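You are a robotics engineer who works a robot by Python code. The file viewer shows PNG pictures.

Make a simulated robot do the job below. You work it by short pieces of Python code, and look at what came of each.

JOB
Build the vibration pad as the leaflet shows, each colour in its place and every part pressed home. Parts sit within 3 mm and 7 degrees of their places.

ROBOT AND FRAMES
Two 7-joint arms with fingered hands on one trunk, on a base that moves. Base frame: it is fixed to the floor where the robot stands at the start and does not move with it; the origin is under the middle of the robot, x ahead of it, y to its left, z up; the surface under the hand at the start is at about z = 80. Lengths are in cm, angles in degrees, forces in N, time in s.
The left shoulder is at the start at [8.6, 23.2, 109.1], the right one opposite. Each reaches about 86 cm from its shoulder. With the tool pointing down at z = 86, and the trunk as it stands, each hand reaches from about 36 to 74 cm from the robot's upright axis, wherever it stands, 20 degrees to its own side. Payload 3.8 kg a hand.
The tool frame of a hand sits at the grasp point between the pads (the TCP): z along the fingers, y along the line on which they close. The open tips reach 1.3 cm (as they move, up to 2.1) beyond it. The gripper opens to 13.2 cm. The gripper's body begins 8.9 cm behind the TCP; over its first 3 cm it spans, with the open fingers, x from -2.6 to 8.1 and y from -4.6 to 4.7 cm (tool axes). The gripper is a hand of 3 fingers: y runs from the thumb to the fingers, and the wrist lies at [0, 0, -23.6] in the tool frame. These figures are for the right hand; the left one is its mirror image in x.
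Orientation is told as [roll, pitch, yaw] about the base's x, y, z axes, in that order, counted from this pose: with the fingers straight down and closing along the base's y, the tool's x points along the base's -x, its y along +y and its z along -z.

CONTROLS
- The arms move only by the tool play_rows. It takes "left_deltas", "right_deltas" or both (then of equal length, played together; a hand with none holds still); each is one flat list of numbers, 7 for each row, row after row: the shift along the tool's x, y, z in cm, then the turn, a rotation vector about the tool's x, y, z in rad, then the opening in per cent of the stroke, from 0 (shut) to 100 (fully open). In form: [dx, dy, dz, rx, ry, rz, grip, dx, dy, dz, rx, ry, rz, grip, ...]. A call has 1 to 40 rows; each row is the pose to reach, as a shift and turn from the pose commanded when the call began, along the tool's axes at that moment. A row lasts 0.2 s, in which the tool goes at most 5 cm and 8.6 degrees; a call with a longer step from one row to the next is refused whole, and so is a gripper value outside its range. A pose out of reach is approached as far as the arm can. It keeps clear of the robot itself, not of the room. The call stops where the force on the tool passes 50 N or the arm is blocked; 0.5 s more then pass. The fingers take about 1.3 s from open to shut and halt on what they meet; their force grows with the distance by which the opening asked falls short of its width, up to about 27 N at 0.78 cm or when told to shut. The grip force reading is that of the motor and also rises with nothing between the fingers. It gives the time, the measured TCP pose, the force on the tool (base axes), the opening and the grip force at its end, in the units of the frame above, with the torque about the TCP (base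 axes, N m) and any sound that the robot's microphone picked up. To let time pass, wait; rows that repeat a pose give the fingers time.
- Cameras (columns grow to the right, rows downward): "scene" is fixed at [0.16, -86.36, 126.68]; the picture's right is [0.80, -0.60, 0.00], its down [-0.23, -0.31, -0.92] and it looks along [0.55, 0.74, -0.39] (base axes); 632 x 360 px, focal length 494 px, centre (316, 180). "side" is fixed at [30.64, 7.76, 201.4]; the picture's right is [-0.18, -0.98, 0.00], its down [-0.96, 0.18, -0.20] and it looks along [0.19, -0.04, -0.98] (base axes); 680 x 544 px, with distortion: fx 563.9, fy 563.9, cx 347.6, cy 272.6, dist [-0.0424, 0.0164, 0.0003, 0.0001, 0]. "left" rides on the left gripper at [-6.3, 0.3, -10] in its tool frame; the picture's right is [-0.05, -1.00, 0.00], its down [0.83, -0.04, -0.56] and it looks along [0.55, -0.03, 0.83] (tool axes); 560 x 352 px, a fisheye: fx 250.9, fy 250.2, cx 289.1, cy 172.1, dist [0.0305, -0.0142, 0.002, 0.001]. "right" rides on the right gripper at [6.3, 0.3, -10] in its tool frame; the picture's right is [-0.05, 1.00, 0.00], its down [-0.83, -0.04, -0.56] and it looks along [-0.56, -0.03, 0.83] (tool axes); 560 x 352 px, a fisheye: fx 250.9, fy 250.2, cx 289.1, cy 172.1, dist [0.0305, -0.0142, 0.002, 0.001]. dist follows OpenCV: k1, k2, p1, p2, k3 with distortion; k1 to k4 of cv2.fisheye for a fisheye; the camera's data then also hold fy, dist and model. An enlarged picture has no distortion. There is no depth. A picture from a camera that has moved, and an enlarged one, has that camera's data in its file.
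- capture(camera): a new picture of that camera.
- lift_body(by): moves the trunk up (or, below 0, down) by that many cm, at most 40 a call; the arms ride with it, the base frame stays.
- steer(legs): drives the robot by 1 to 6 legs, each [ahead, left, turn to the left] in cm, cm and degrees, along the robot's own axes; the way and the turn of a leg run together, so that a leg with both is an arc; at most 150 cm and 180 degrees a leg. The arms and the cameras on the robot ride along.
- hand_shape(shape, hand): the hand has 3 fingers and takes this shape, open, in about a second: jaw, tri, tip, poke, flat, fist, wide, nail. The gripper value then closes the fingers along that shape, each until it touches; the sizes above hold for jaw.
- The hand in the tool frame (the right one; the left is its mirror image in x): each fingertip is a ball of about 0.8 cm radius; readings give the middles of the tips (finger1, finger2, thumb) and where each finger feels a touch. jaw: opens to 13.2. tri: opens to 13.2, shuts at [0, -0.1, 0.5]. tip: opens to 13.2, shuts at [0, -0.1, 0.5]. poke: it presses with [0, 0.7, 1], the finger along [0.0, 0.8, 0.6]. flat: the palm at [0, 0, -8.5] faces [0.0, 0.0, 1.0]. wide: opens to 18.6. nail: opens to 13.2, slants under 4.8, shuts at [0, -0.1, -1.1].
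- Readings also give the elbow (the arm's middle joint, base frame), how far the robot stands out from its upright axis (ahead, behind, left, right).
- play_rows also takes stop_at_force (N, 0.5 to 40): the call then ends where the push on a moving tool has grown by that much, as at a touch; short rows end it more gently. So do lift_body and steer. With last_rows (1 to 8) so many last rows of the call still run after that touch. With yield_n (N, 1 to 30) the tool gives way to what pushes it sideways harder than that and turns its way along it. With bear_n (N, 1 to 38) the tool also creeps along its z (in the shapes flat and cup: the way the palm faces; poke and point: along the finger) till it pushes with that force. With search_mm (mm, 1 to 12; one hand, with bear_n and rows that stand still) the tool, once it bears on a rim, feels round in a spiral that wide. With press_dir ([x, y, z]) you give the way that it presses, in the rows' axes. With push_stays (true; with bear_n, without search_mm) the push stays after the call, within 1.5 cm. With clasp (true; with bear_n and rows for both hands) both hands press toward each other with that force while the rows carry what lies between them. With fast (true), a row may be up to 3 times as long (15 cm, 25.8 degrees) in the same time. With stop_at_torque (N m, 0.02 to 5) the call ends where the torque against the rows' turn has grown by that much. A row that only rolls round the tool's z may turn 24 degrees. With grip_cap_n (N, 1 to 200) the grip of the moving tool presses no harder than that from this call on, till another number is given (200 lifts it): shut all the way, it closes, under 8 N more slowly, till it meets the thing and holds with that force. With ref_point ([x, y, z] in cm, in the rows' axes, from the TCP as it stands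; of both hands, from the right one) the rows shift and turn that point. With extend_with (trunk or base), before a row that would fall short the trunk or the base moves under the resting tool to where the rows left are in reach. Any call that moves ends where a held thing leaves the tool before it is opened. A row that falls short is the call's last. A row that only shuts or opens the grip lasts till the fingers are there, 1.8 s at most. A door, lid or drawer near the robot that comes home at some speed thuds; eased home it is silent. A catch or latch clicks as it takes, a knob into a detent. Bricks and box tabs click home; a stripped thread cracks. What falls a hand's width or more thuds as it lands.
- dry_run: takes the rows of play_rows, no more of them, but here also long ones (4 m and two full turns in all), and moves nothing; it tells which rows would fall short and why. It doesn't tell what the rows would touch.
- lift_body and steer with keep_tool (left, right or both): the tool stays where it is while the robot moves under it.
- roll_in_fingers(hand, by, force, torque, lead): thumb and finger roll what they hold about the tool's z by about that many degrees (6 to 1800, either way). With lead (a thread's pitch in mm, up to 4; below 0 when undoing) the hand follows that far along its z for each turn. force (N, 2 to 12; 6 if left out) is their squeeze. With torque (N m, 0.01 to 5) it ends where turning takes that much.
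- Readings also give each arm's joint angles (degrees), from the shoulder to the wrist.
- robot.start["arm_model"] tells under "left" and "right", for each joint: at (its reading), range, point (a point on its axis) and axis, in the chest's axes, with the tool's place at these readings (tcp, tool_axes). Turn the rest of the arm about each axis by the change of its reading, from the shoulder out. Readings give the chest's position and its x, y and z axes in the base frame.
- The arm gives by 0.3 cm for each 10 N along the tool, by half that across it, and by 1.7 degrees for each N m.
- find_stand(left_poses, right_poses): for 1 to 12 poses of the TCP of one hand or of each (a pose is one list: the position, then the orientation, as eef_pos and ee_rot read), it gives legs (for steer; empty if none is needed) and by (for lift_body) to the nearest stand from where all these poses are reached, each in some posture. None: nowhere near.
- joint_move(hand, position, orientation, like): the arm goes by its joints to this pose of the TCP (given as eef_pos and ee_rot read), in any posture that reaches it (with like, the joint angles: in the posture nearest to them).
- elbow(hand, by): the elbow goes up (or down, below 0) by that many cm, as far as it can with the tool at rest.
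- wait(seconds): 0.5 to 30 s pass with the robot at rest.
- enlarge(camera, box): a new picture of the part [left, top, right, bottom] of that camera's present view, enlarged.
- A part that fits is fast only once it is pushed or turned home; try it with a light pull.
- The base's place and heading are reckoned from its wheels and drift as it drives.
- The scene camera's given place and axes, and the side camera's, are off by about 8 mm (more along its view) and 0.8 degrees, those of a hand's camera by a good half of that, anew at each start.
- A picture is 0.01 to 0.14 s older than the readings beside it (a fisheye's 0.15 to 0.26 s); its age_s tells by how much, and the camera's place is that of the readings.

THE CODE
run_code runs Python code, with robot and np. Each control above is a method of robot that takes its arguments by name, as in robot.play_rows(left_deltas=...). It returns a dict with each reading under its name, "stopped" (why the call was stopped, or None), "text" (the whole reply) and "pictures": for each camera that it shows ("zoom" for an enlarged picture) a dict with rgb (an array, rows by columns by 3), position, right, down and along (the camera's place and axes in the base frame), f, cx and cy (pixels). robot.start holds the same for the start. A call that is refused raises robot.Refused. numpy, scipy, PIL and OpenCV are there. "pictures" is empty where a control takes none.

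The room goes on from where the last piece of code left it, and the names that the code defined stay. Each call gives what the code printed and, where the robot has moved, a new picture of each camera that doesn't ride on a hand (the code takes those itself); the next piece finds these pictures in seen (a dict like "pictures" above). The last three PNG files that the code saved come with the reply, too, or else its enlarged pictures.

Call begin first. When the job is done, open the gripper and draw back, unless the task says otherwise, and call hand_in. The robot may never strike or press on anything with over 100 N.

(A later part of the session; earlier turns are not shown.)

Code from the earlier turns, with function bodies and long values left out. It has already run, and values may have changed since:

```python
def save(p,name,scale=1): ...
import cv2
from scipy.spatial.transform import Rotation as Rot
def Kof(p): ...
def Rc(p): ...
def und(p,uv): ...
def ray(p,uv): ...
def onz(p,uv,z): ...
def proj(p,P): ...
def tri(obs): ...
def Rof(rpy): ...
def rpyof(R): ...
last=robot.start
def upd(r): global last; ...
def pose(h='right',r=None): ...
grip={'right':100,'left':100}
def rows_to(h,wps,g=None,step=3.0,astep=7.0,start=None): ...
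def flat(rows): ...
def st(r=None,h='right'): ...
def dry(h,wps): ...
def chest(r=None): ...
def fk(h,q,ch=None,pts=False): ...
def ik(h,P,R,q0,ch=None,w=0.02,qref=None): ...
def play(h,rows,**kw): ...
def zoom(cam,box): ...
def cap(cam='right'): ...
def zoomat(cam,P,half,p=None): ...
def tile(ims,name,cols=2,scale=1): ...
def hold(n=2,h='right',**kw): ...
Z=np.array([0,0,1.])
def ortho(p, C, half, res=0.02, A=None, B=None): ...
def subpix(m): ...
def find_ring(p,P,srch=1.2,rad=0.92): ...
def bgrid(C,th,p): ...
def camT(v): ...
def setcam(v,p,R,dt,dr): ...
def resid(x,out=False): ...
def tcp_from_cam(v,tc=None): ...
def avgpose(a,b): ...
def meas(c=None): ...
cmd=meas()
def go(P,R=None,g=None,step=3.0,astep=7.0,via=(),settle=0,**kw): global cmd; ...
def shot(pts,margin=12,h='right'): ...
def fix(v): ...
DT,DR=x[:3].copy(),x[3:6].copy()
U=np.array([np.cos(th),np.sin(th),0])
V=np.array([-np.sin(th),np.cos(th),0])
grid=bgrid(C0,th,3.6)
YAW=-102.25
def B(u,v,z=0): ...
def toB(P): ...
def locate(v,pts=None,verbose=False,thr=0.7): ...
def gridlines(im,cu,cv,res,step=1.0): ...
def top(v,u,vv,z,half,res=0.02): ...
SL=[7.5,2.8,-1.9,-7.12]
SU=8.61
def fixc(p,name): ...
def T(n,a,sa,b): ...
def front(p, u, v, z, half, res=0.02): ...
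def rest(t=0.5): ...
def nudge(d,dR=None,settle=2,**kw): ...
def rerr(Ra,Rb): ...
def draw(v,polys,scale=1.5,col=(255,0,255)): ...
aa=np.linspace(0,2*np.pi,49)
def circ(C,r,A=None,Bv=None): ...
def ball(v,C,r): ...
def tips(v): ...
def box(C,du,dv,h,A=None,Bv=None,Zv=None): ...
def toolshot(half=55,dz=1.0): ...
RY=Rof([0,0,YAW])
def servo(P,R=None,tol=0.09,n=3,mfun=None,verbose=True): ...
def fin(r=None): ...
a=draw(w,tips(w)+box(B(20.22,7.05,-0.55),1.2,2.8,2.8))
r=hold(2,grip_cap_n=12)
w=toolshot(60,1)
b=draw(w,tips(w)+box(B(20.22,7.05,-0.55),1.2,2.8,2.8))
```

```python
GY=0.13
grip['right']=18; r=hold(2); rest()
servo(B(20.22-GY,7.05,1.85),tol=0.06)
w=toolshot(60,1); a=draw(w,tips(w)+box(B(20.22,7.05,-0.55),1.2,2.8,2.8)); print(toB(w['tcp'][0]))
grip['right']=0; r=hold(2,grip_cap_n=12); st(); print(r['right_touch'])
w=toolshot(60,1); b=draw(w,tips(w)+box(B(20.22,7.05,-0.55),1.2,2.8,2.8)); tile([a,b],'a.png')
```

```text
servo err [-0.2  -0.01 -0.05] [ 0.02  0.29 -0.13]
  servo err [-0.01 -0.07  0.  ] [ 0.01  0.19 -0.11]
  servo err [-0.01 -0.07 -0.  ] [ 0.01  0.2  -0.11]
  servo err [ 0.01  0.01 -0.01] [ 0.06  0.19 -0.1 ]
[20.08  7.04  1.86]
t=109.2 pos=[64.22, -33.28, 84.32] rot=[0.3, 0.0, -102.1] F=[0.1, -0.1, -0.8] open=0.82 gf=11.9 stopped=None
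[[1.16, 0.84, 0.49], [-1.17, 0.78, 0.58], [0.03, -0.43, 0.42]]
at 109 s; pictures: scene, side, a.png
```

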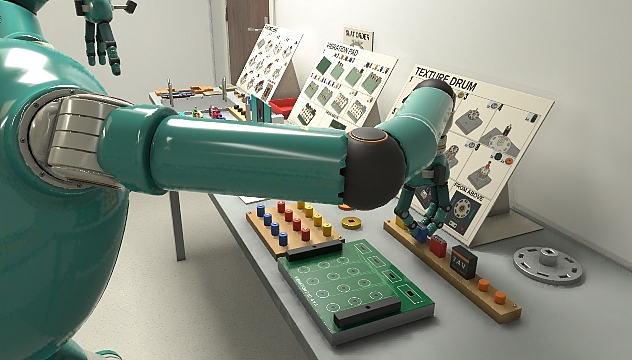

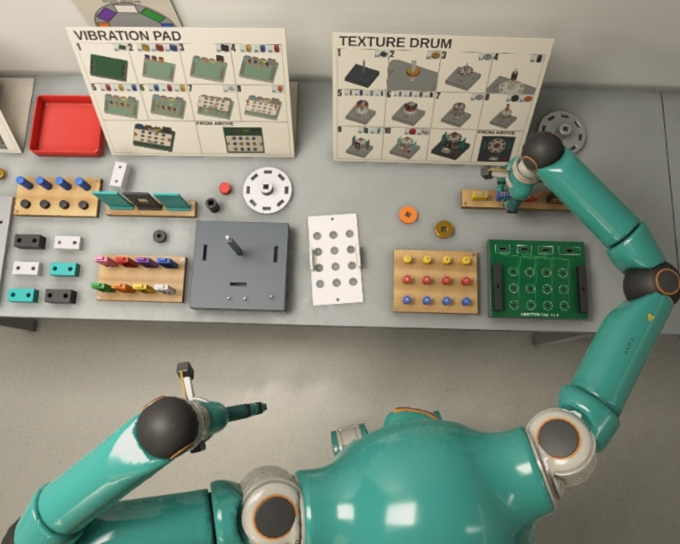

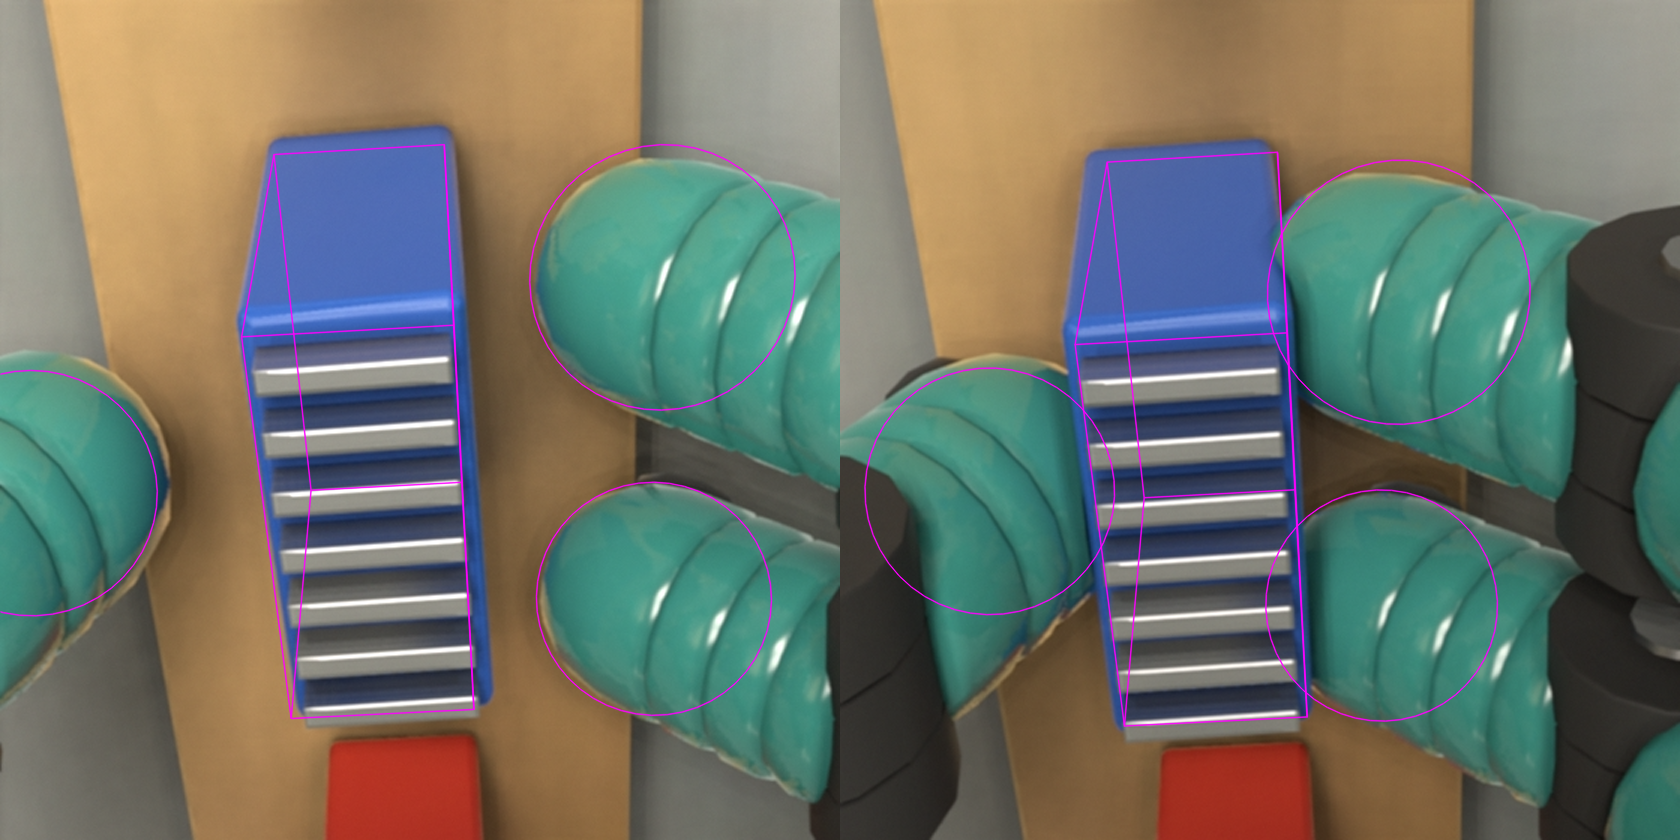

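```python
r=nudge(Z*1.5,step=0.5,settle=0,stop_at_force=10); st()
r=nudge(Z*3.0,step=1.0); st()
r=go(B(SU-GY,SL[0],5.0),RY,via=[(B(SU,SL[0],6.3),None)],step=2.5,settle=2); rest(); st()
def mloc():
    w=shot(grid,15); return locate(w)
w=toolshot(60,1); p,R=w['tcp']
held=lambda w,off,du,dv,h: box(w['tcp'][0]+w['tcp'][1]@np.array(off),du,dv,h,w['tcp'][1][:,1],w['tcp'][1][:,0],-w['tcp'][1][:,2])
a=draw(w,held(w,[0,0.13,2.4],1.2,2.8,2.8))
def scn(P,half=30): return fixc(zoomat('scene',P,half,fixc(cap('scene'),'scene')),'scene')
sc=scn(B(SU,SL[0],2),50); b=draw(sc,held(w,[0,0.13,2.4],1.2,2.8,2.8),2)
save(a,'a.png');save(b,'b.png')
```

```text
t=110.3 pos=[64.14, -33.33, 85.76] rot=[0.3, 0.0, -102.1] F=[0.3, 0.1, 0.2] open=0.82 gf=12.4 stopped=None
t=111.4 pos=[64.15, -33.42, 88.84] rot=[0.3, 0.0, -102.1] F=[-0.1, 0.7, -0.6] open=0.82 gf=12.2 stopped=None
t=113.6 pos=[52.88, -30.36, 87.4] rot=[0.3, 0.0, -102.1] F=[-1.1, -0.8, 0.8] open=0.82 gf=12.2 stopped=None
at 114 s; pictures: scene, side, a.png, b.png
```

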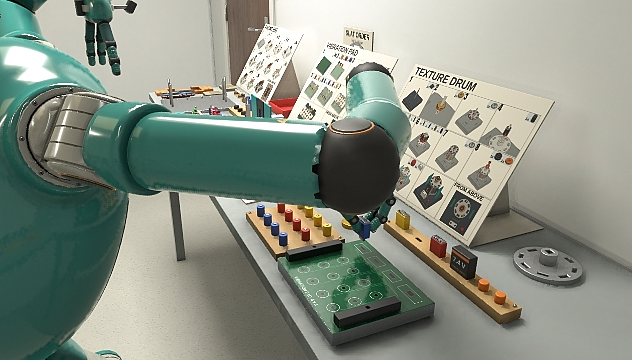

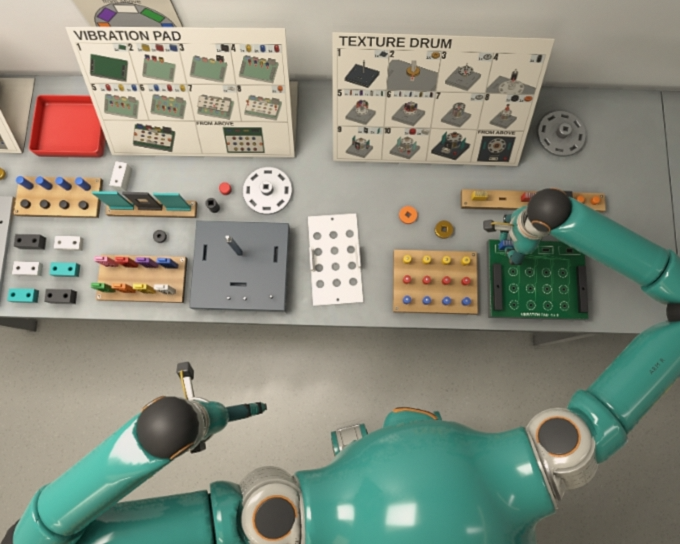

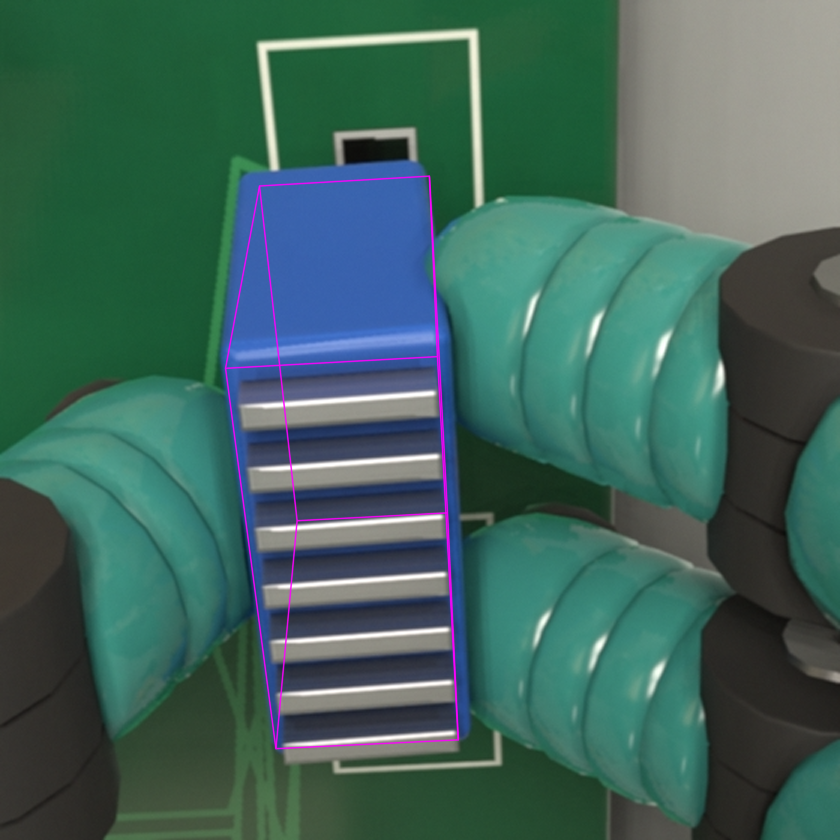

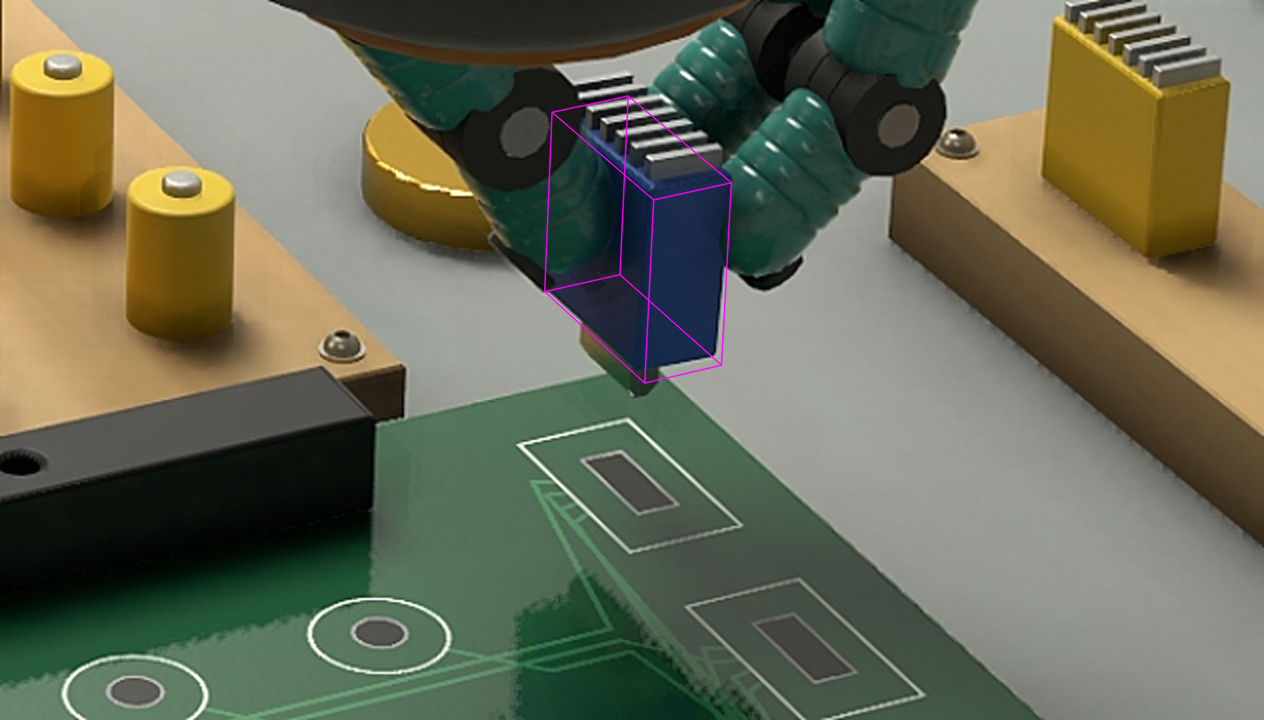

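```python
def toolcam(v): return setcam(v,np.zeros(3),np.eye(3),DT,DR)
q=onz(toolcam(w),np.array([(241,174),(421,160)])/1.5,2.38); print(q, q.mean(0)-[1.4,0,0])
off=q.mean(0)-[1.4,0,0]
def mloc(verbose=False):
    w=shot(grid,15); r=locate(w,verbose=verbose); return r
tgt=B(SU,SL[0],0)-RY@off
print(toB(tgt))
go(tgt+Z*1.25,RY,step=1,settle=2,stop_at_force=4); rest(); st(); mloc(True)
p,R=servo(tgt+Z*1.15,tol=0.06,mfun=mloc)
w=toolshot(60,2); sc=scn(B(SU,SL[0],1),30)
slot=lambda v: box(B(SU,v,0),0.55,1.5,0)[:1]
save(draw(w,held(w,off,1.2,2.8,2.8)+slot(SL[0])),'a.png'); save(draw(sc,[],2),'b.png')
```

```text
[[ 1.5  -0.59  2.38]
 [ 1.53  0.68  2.38]] [0.12 0.04 2.38]
[8.57 7.38 2.38]
t=115.4 pos=[53.07, -30.46, 86.06] rot=[0.3, 0.0, -102.1] F=[-1.1, -0.7, 0.3] open=0.82 gf=12.2 stopped=None
locate n 5 corr [-0.05 -0.02 -0.02] [ 0.05  0.04 -0.02] rms 0.17
  servo err [-0.    0.03 -0.02] [-0.03  0.22 -0.14]
at 115 s; pictures: scene, side, a.png, b.png
```

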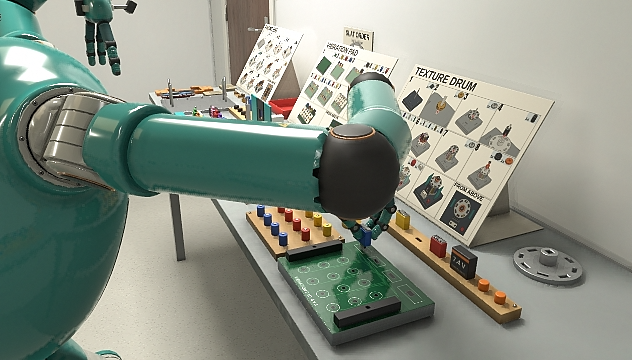

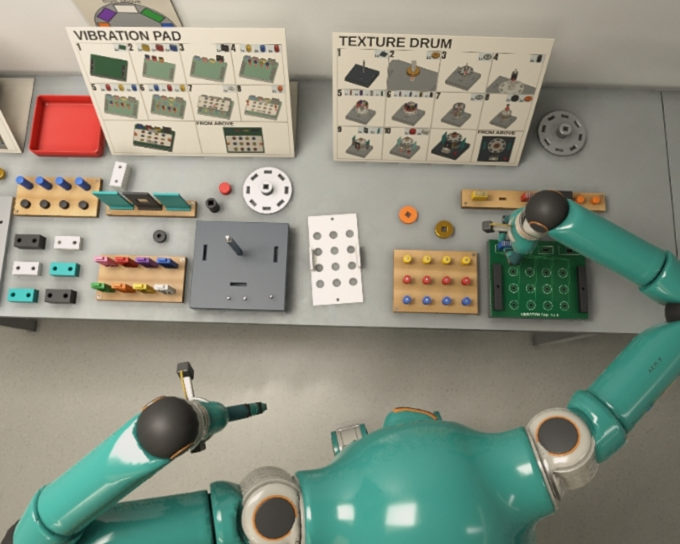

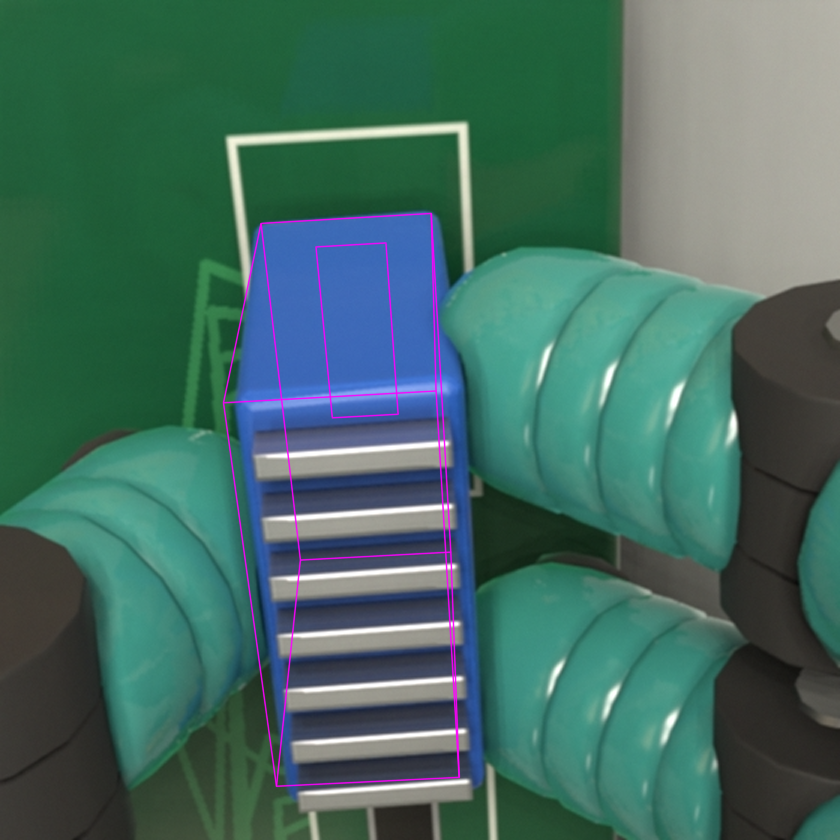

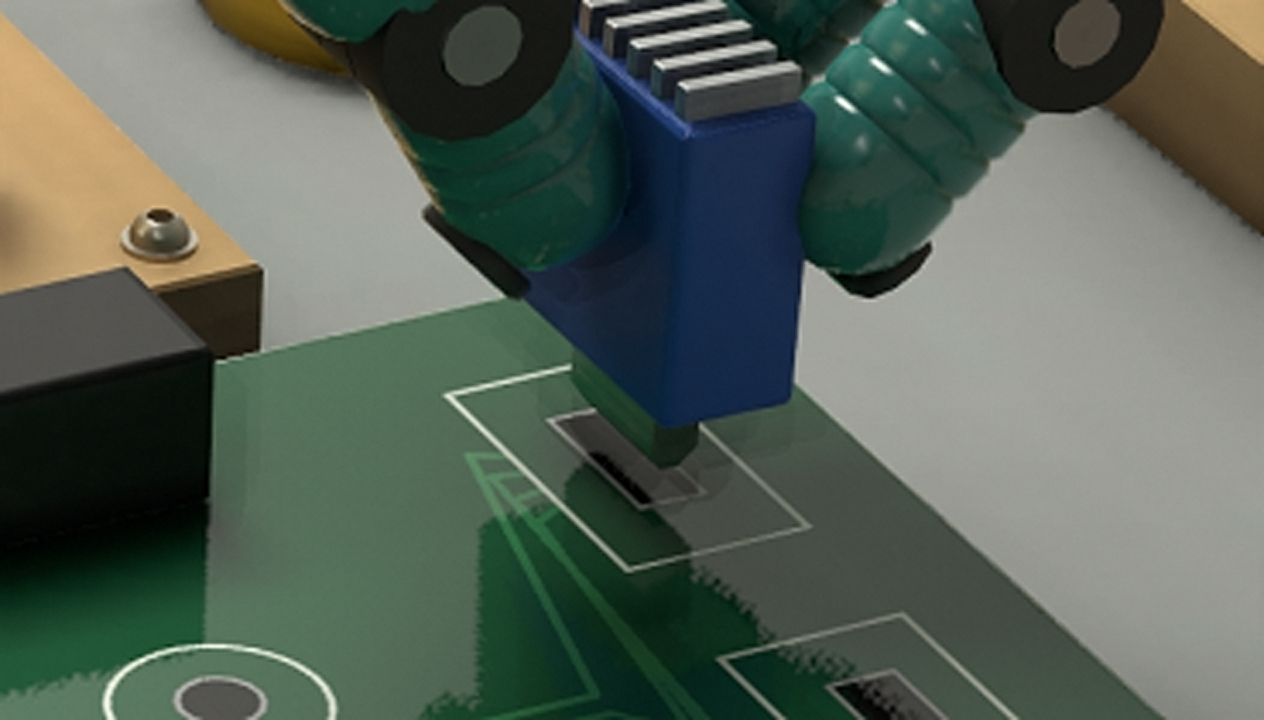

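```python
KEYS=('right_eef_pos','right_ee_rot','right_ft_force','right_mean force','right_wrist_torque','right_opening','right_finger_force','right_shape','right_fingertips','right_touch','right_joint','right_elbow','right joints','left','trunk travel','robot x','stands out','chest','time:')
def extra(r): return [l for l in r['text'].split('\n') if l and not l.startswith(KEYS)]
def rep(r,tag=''):
    print(tag,'B',toB(r['right_eef_pos']),'F',r.get('right_mean force',r['right_ft_force']),'open',r['right_opening'],'gf',r['right_finger_force'],extra(r))
r=nudge(-Z*1.15+U*0.02,step=0.15,settle=2,stop_at_force=5,grip_cap_n=20); rep(r)
r=rest(); rep(r); print(toB(mloc(True)[0]))
w=toolshot(60,2); sc=scn(B(SU,SL[0],1),30)
save(draw(w,held(w,off,1.2,2.8,2.8)+slot(SL[0])),'a.png'); save(draw(sc,box(B(SU,SL[0],0),1.2,2.8,2.8),2),'b.png')
```

```text
B [8.57 7.41 2.96] F [-0.5, 0.9, 0.3] open 0.86 gf 19.7 ["stopped in row 8 (right hand): the force on the tool changed by as much as was asked; the commanded pose now lies on the row's line, as far along as the tool got"]
 B [8.58 7.36 2.97] F [-0.42, 1.57, 0.01] open 0.86 gf 19.7 []
locate n 5 corr [ 0.   -0.   -0.09] [-0.05 -0.02 -0.01] rms 0.15
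[8.63 7.35 2.93]
at 118 s; pictures: scene, side, a.png, b.png
```

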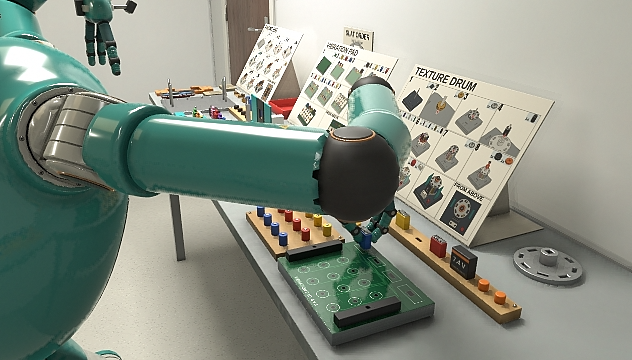

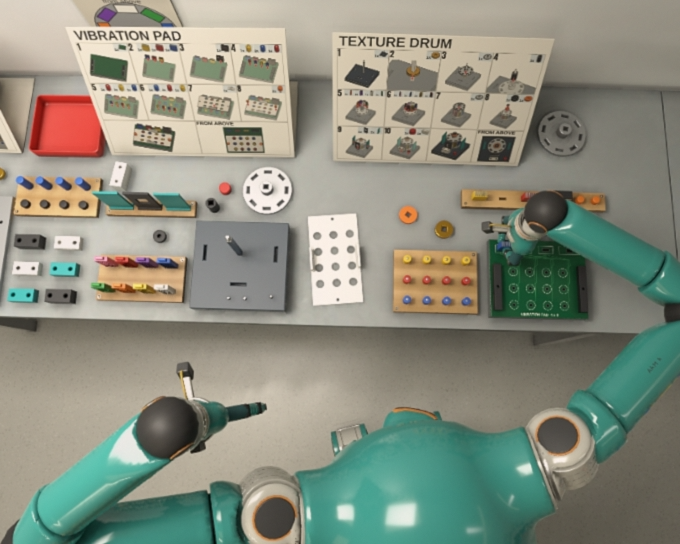

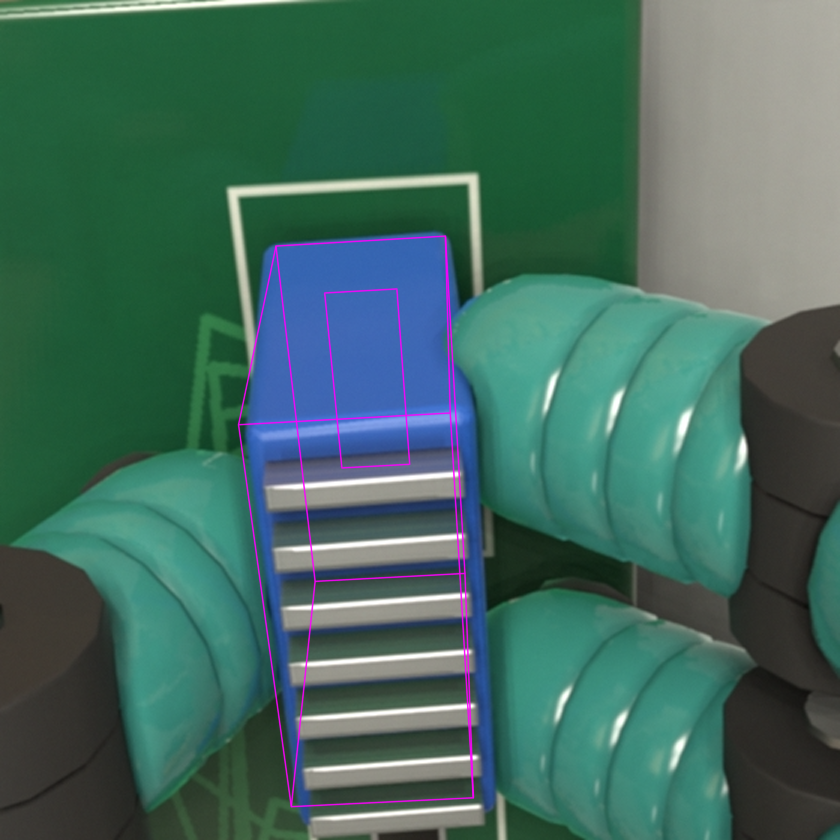

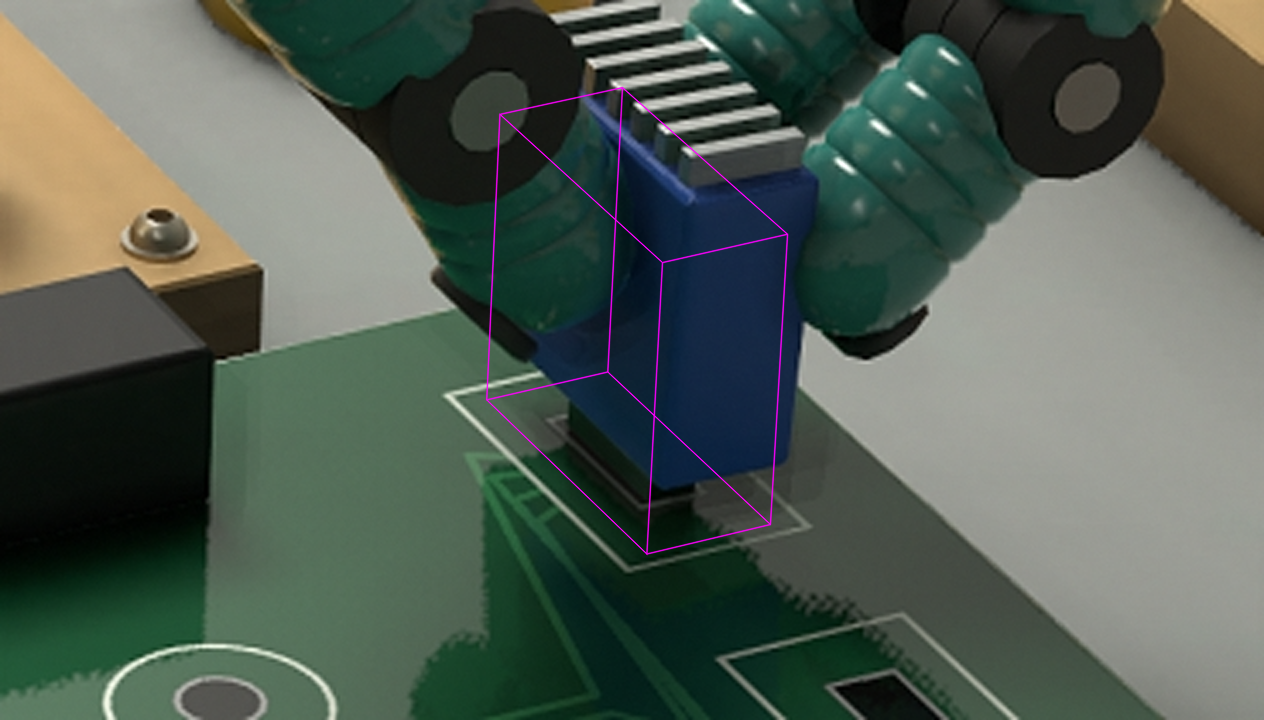

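```python
r=nudge(V*0.07-U*0.05,settle=2); rep(r)
def bear(F,n=8,**kw):
    global cmd
    r=hold(n,bear_n=F,**kw); cmd=meas(); return r
r=bear(10,8); rep(r)
r=rest(); rep(r); print(toB(mloc(True)[0]))
w=toolshot(60,2); sc=scn(B(SU,SL[0],1),30)
save(draw(w,box(B(SU,SL[0],0),1.2,2.8,2.8)),'a.png'); save(draw(sc,box(B(SU,SL[0],0),1.2,2.8,2.8),2),'b.png')
```

```text
B [8.51 7.41 2.93] F [0.2, 2.11, 0.01] open 0.86 gf 20.7 []
 B [8.67 7.19 2.58] F [-0.19, 1.71, 7.85] open 0.89 gf 20.1 []
 B [8.67 7.18 2.58] F [-0.19, 1.7, 9.67] open 0.89 gf 20.3 []
locate n 4 corr [ 0.05  0.06 -0.02] [-0.06 -0.03  0.03] rms 0.13
[8.59 7.32 2.59]
at 121 s; pictures: scene, side, a.png, b.png
```

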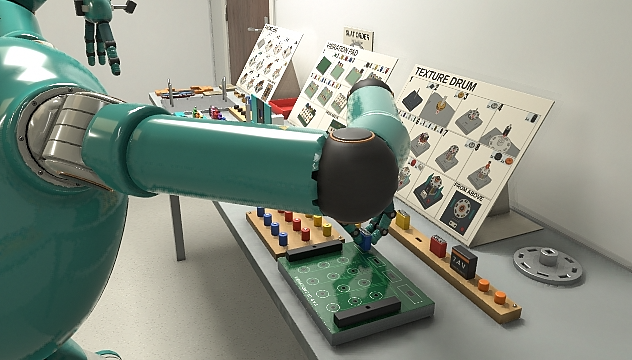

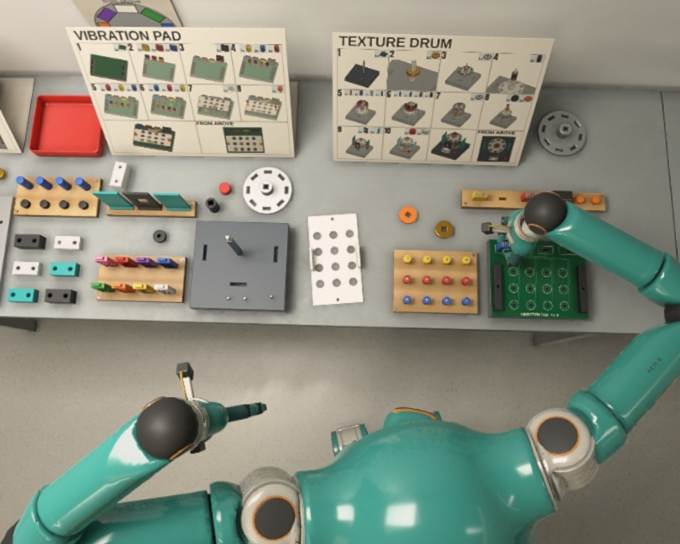

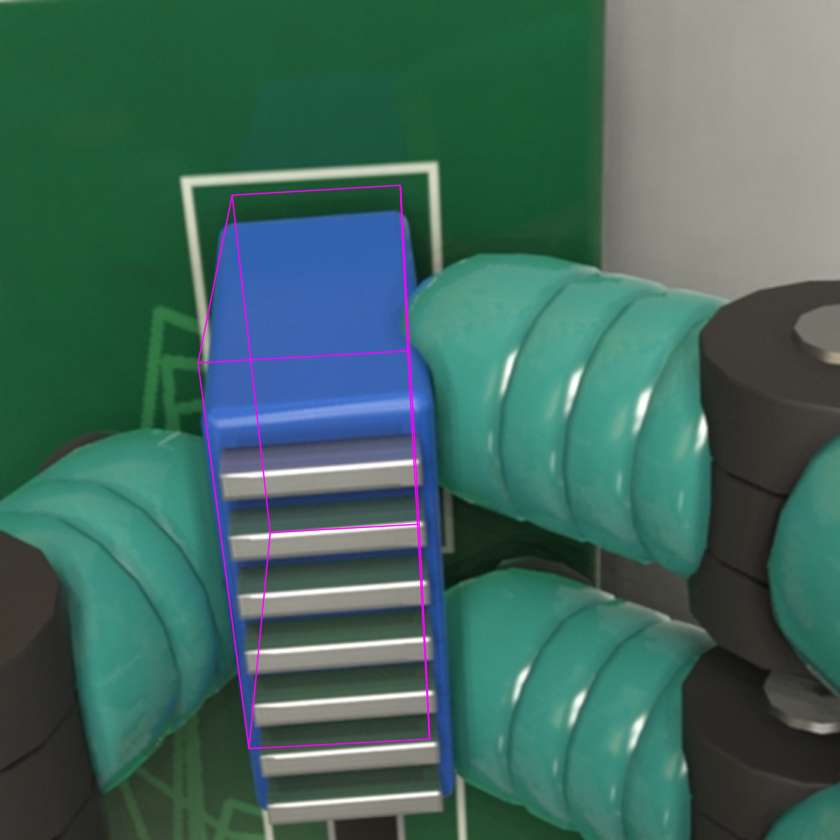

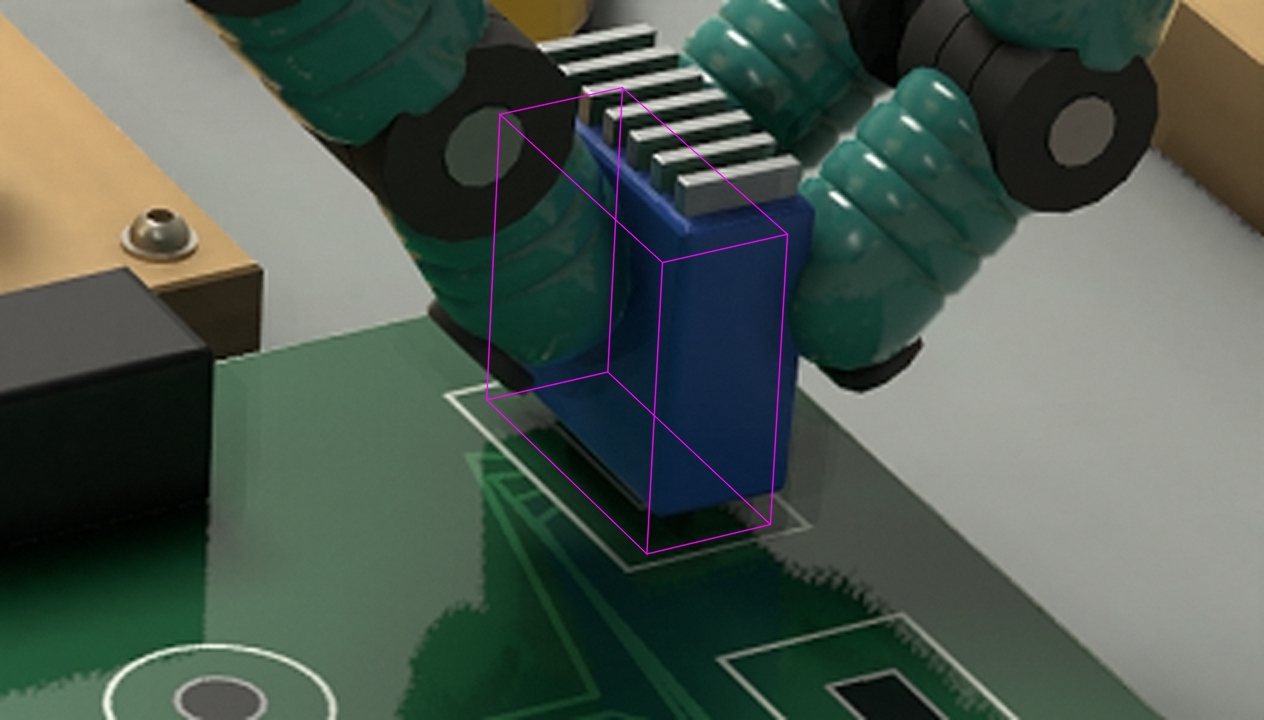

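```python
r=nudge(V*0.15-U*0.12,settle=2,grip_cap_n=27); rep(r)
r=bear(16,10); rep(r)
r=rest(); rep(r); print(toB(mloc(True)[0]))
w=toolshot(60,2); sc=scn(B(SU,SL[0],1),30)
save(draw(w,box(B(SU,SL[0],0),1.2,2.8,2.8)),'a.png'); save(draw(sc,box(B(SU,SL[0],0),1.2,2.8,2.8),2),'b.png')
```

```text
B [8.52 7.33 2.49] F [0.95, -0.39, 6.82] open 0.94 gf 26.7 []
 B [8.44 7.36 2.12] F [0.56, 0.05, 13.22] open 1.0 gf 27.2 ['heard: snap']
 B [8.44 7.36 2.13] F [0.71, -0.06, 15.29] open 0.95 gf 26.6 []
locate n 5 corr [ 0.03 -0.01 -0.02] [-0.03 -0.01  0.01] rms 0.15
[8.48 7.41 2.14]
at 125 s; pictures: scene, side, a.png, b.png
```

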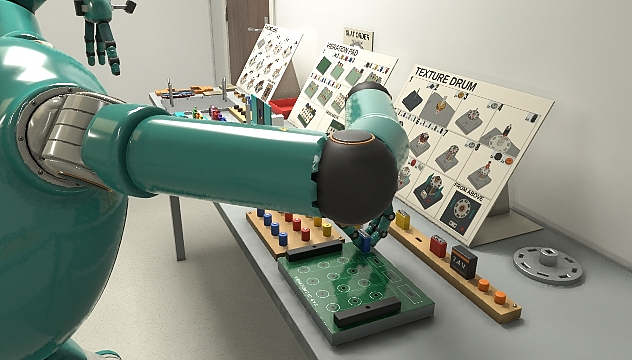

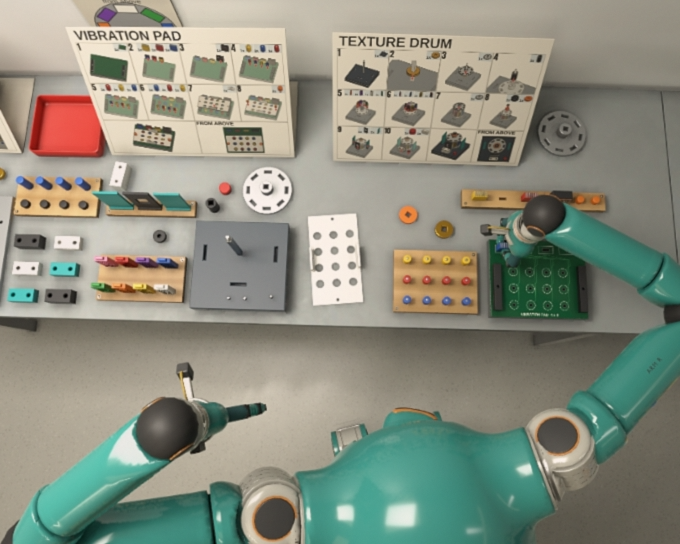

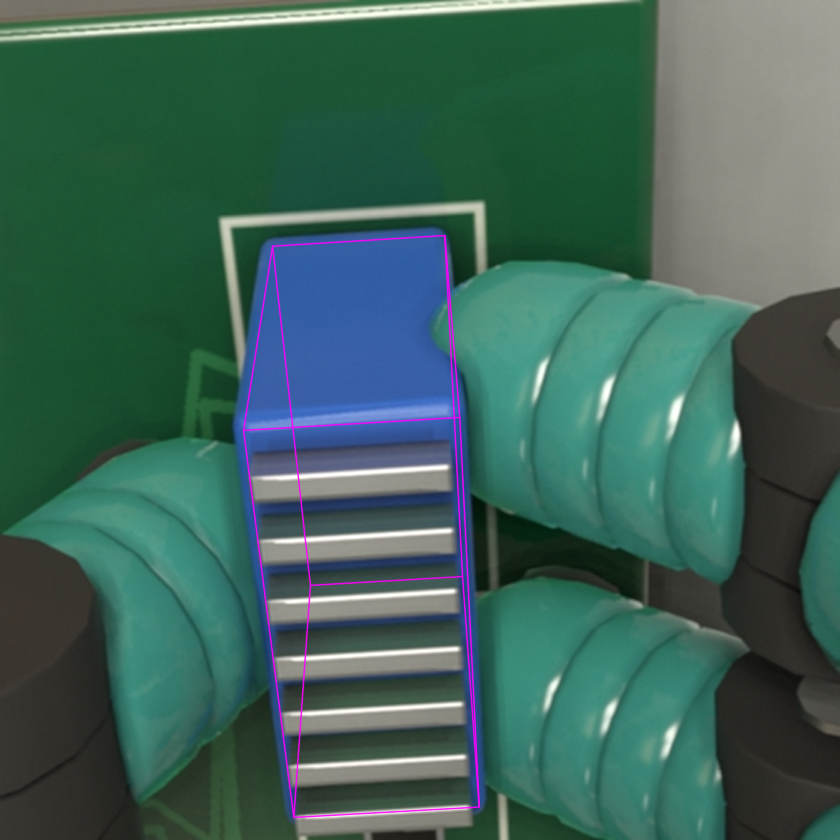

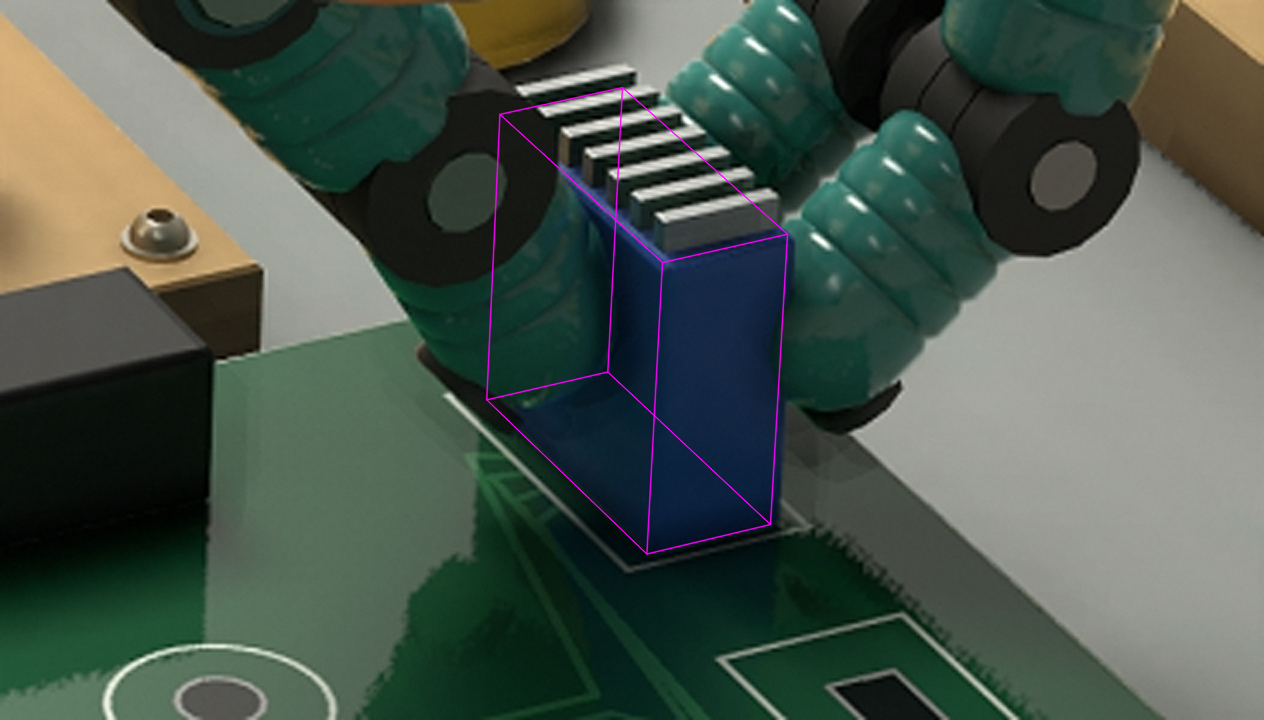

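```python
def sync():
    global cmd
    rest(); cmd=meas()
def release(up=4.0,g=22,unload=0.45):
    r=nudge(Z*unload,settle=1); rep(r,'unload')
    grip['right']=g; r=hold(2); 
    r=nudge(Z*up,step=1.2,settle=1); rep(r,'up'); sync()
def approach(P,hover=3.5,g=25,zs=None,tol=0.07):
    zs=max(toB(P)[2]+hover,6.5) if zs is None else zs
    c=toB(cmd[0]); b=toB(P)
    go(P+Z*hover,RY,g=g,via=[(B(c[0],c[1],max(zs,c[2])),None),(B(b[0],b[1],zs),RY)],settle=2); rest()
    servo(P+Z*hover,tol=0.2,n=1)
    r=nudge(-Z*hover,step=0.8,stop_at_force=5); 
    if r['stopped']: rep(r,'STOP'); raise RuntimeError('touched')
    rest(); return servo(P,tol=tol)
release()
approach(B(20.22-GY,1.55,1.9))
w=toolshot(60,1); a=draw(w,box(B(20.22,1.55,-0.55),1.2,2.8,2.8)); print(toB(w['tcp'][0]))
grip['right']=0; r=hold(2,grip_cap_n=12); rep(r); print(r['right_touch'])
w=toolshot(60,1); b=draw(w,box(B(20.22,1.55,-0.55),1.2,2.8,2.8)); tile([a,b],'a.png',2,0.8)
```

```text
unload B [8.43 7.36 2.17] F [3.1, 0.4, 7.6] open 0.94 gf 27.1 []
up B [8.4  7.31 5.9 ] F [0.3, 0.8, 0.2] open 2.85 gf 0.1 []
  servo err [-0.03 -0.    0.06] [-0.05 -0.22 -0.16]
  servo err [0.04 0.02 0.17] [-0.06 -0.21 -0.15]
  servo err [-0.03  0.02 -0.01] [-0.05 -0.2  -0.17]
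[20.12  1.53  1.91]
 B [20.09  1.55  1.92] F [0.14, -0.01, 0.09] open 0.96 gf 12.0 []
[[1.22, 0.76, 0.49], [-1.18, 0.74, 0.47], [0.04, -0.55, 0.42]]
at 137 s; pictures: scene, side, a.png
```

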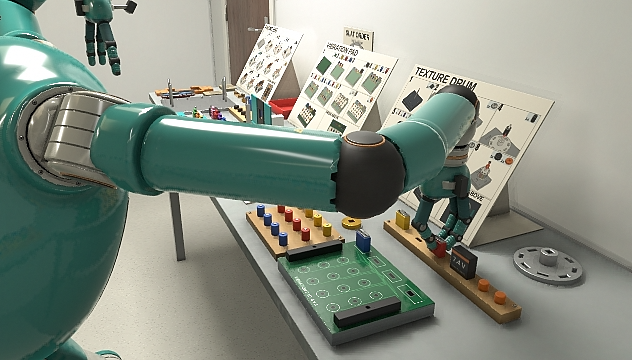

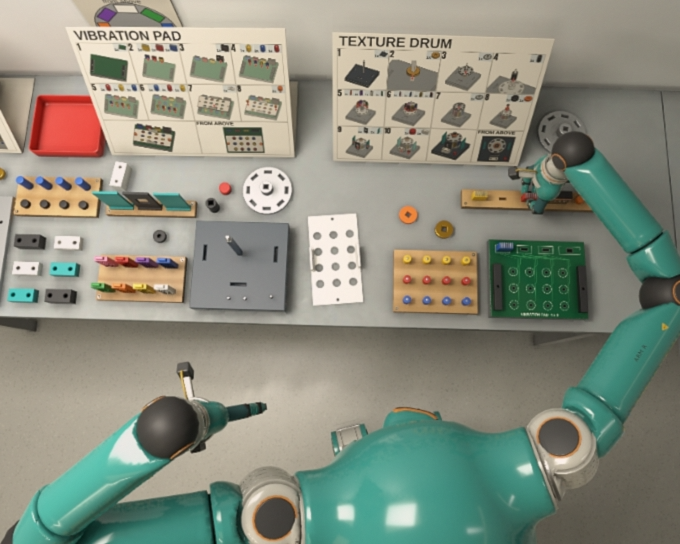

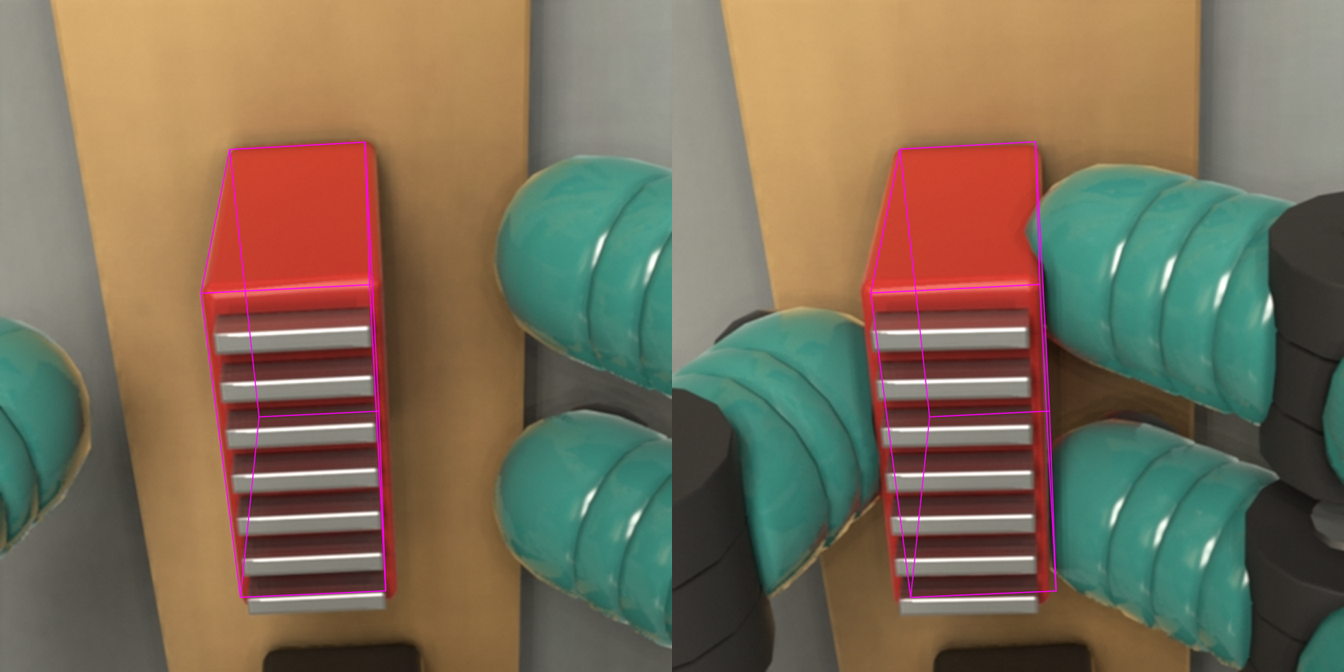

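```python
def cmask(im,c):
    h=cv2.cvtColor(im,cv2.COLOR_RGB2HSV).astype(int); H,S,Vv=h[...,0],h[...,1],h[...,2]
    m={'R':((H<7)|(H>172))&(S>130)&(Vv>60),'B':(H>102)&(H<122)&(S>100)&(Vv>50),'Y':(H>19)&(H<30)&(S>165)&(Vv>80),'O':(H>6)&(H<17)&(S>165)&(Vv>100),'K':(S<70)&(Vv<120)}[c]
    m=cv2.morphologyEx(m.astype(np.uint8),cv2.MORPH_OPEN,np.ones((3,3)))
    return m
X_,Y_=np.array([1.,0,0]),np.array([0,1.,0])
def foot(w,c,zf,L):
    im,P=ortho(toolcam(w),np.array([L/2,0.1,zf]),(1.3,0.8),0.01,A=Y_,B=-X_); m=cmask(im,c)
    col=m[:,100:160]; rows=np.where(col.mean(1)>0.5)[0]; r0=rows.min()
    cs=np.where(m[r0+12:r0+18].mean(0)>0.5)[0]
    xe=P[r0,0,0]; y0,y1=P[0,cs.min(),1],P[0,cs.max(),1]; print('foot',xe,y0,y1,y1-y0)
    return np.array([xe-L/2,(y0+y1)/2,zf])
def carry(P,zs,lift=1.5):
    r=nudge(Z*lift,step=0.5,settle=0,stop_at_force=10); rep(r,'lift')
    if r['stopped']: raise RuntimeError('lift stopped')
    c=toB(cmd[0]); b=toB(P)
    r=go(P,RY,via=[(B(c[0],c[1],zs),None),(B(b[0],b[1],zs),RY)],step=2.2,settle=2); rest(); rep(r,'carry')
    if r['stopped']: raise RuntimeError('carry stopped')
def show(P,polys,half=30):
    w=toolshot(60,2); locate(w); sc=scn(P+Z,half)
    a=draw(w,polys,720/560); b=draw(sc,polys,2)
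    save(np.hstack([a,b[:,200:-200]]),'a.png')
carry(B(SU-GY,SL[1],4.6),7.3)
w=toolshot(60,1); off=foot(w,'R',2.46,2.85); print(off)
tgt=B(SU,SL[1],0)-RY@off
go(tgt+Z*1.25,RY,step=1,settle=2,stop_at_force=4); rest(); mloc(True)
p,R=servo(tgt+Z*1.1,tol=0.06,mfun=mloc)
show(B(SU,SL[1],0),box(p+R@off,1.2,2.8,2.8))
```

```text
lift B [20.26  1.52  3.32] F [-1.0, 0.3, 0.9] open 0.97 gf 12.5 []
carry B [8.47 2.98 4.28] F [0.03, 0.07, -0.48] open 0.97 gf 11.9 []
foot 1.405 -0.61 0.69 1.2999999999999998
[-0.02  0.04  2.46]
locate n 5 corr [ 0.   -0.03 -0.  ] [-0.03 -0.   -0.06] rms 0.14
  servo err [-0.07 -0.06  0.1 ] [-0.04 -0.22 -0.1 ]
  servo err [-0.03  0.03 -0.01] [-0.01 -0.19 -0.09]
at 143 s; pictures: scene, side, a.png
```

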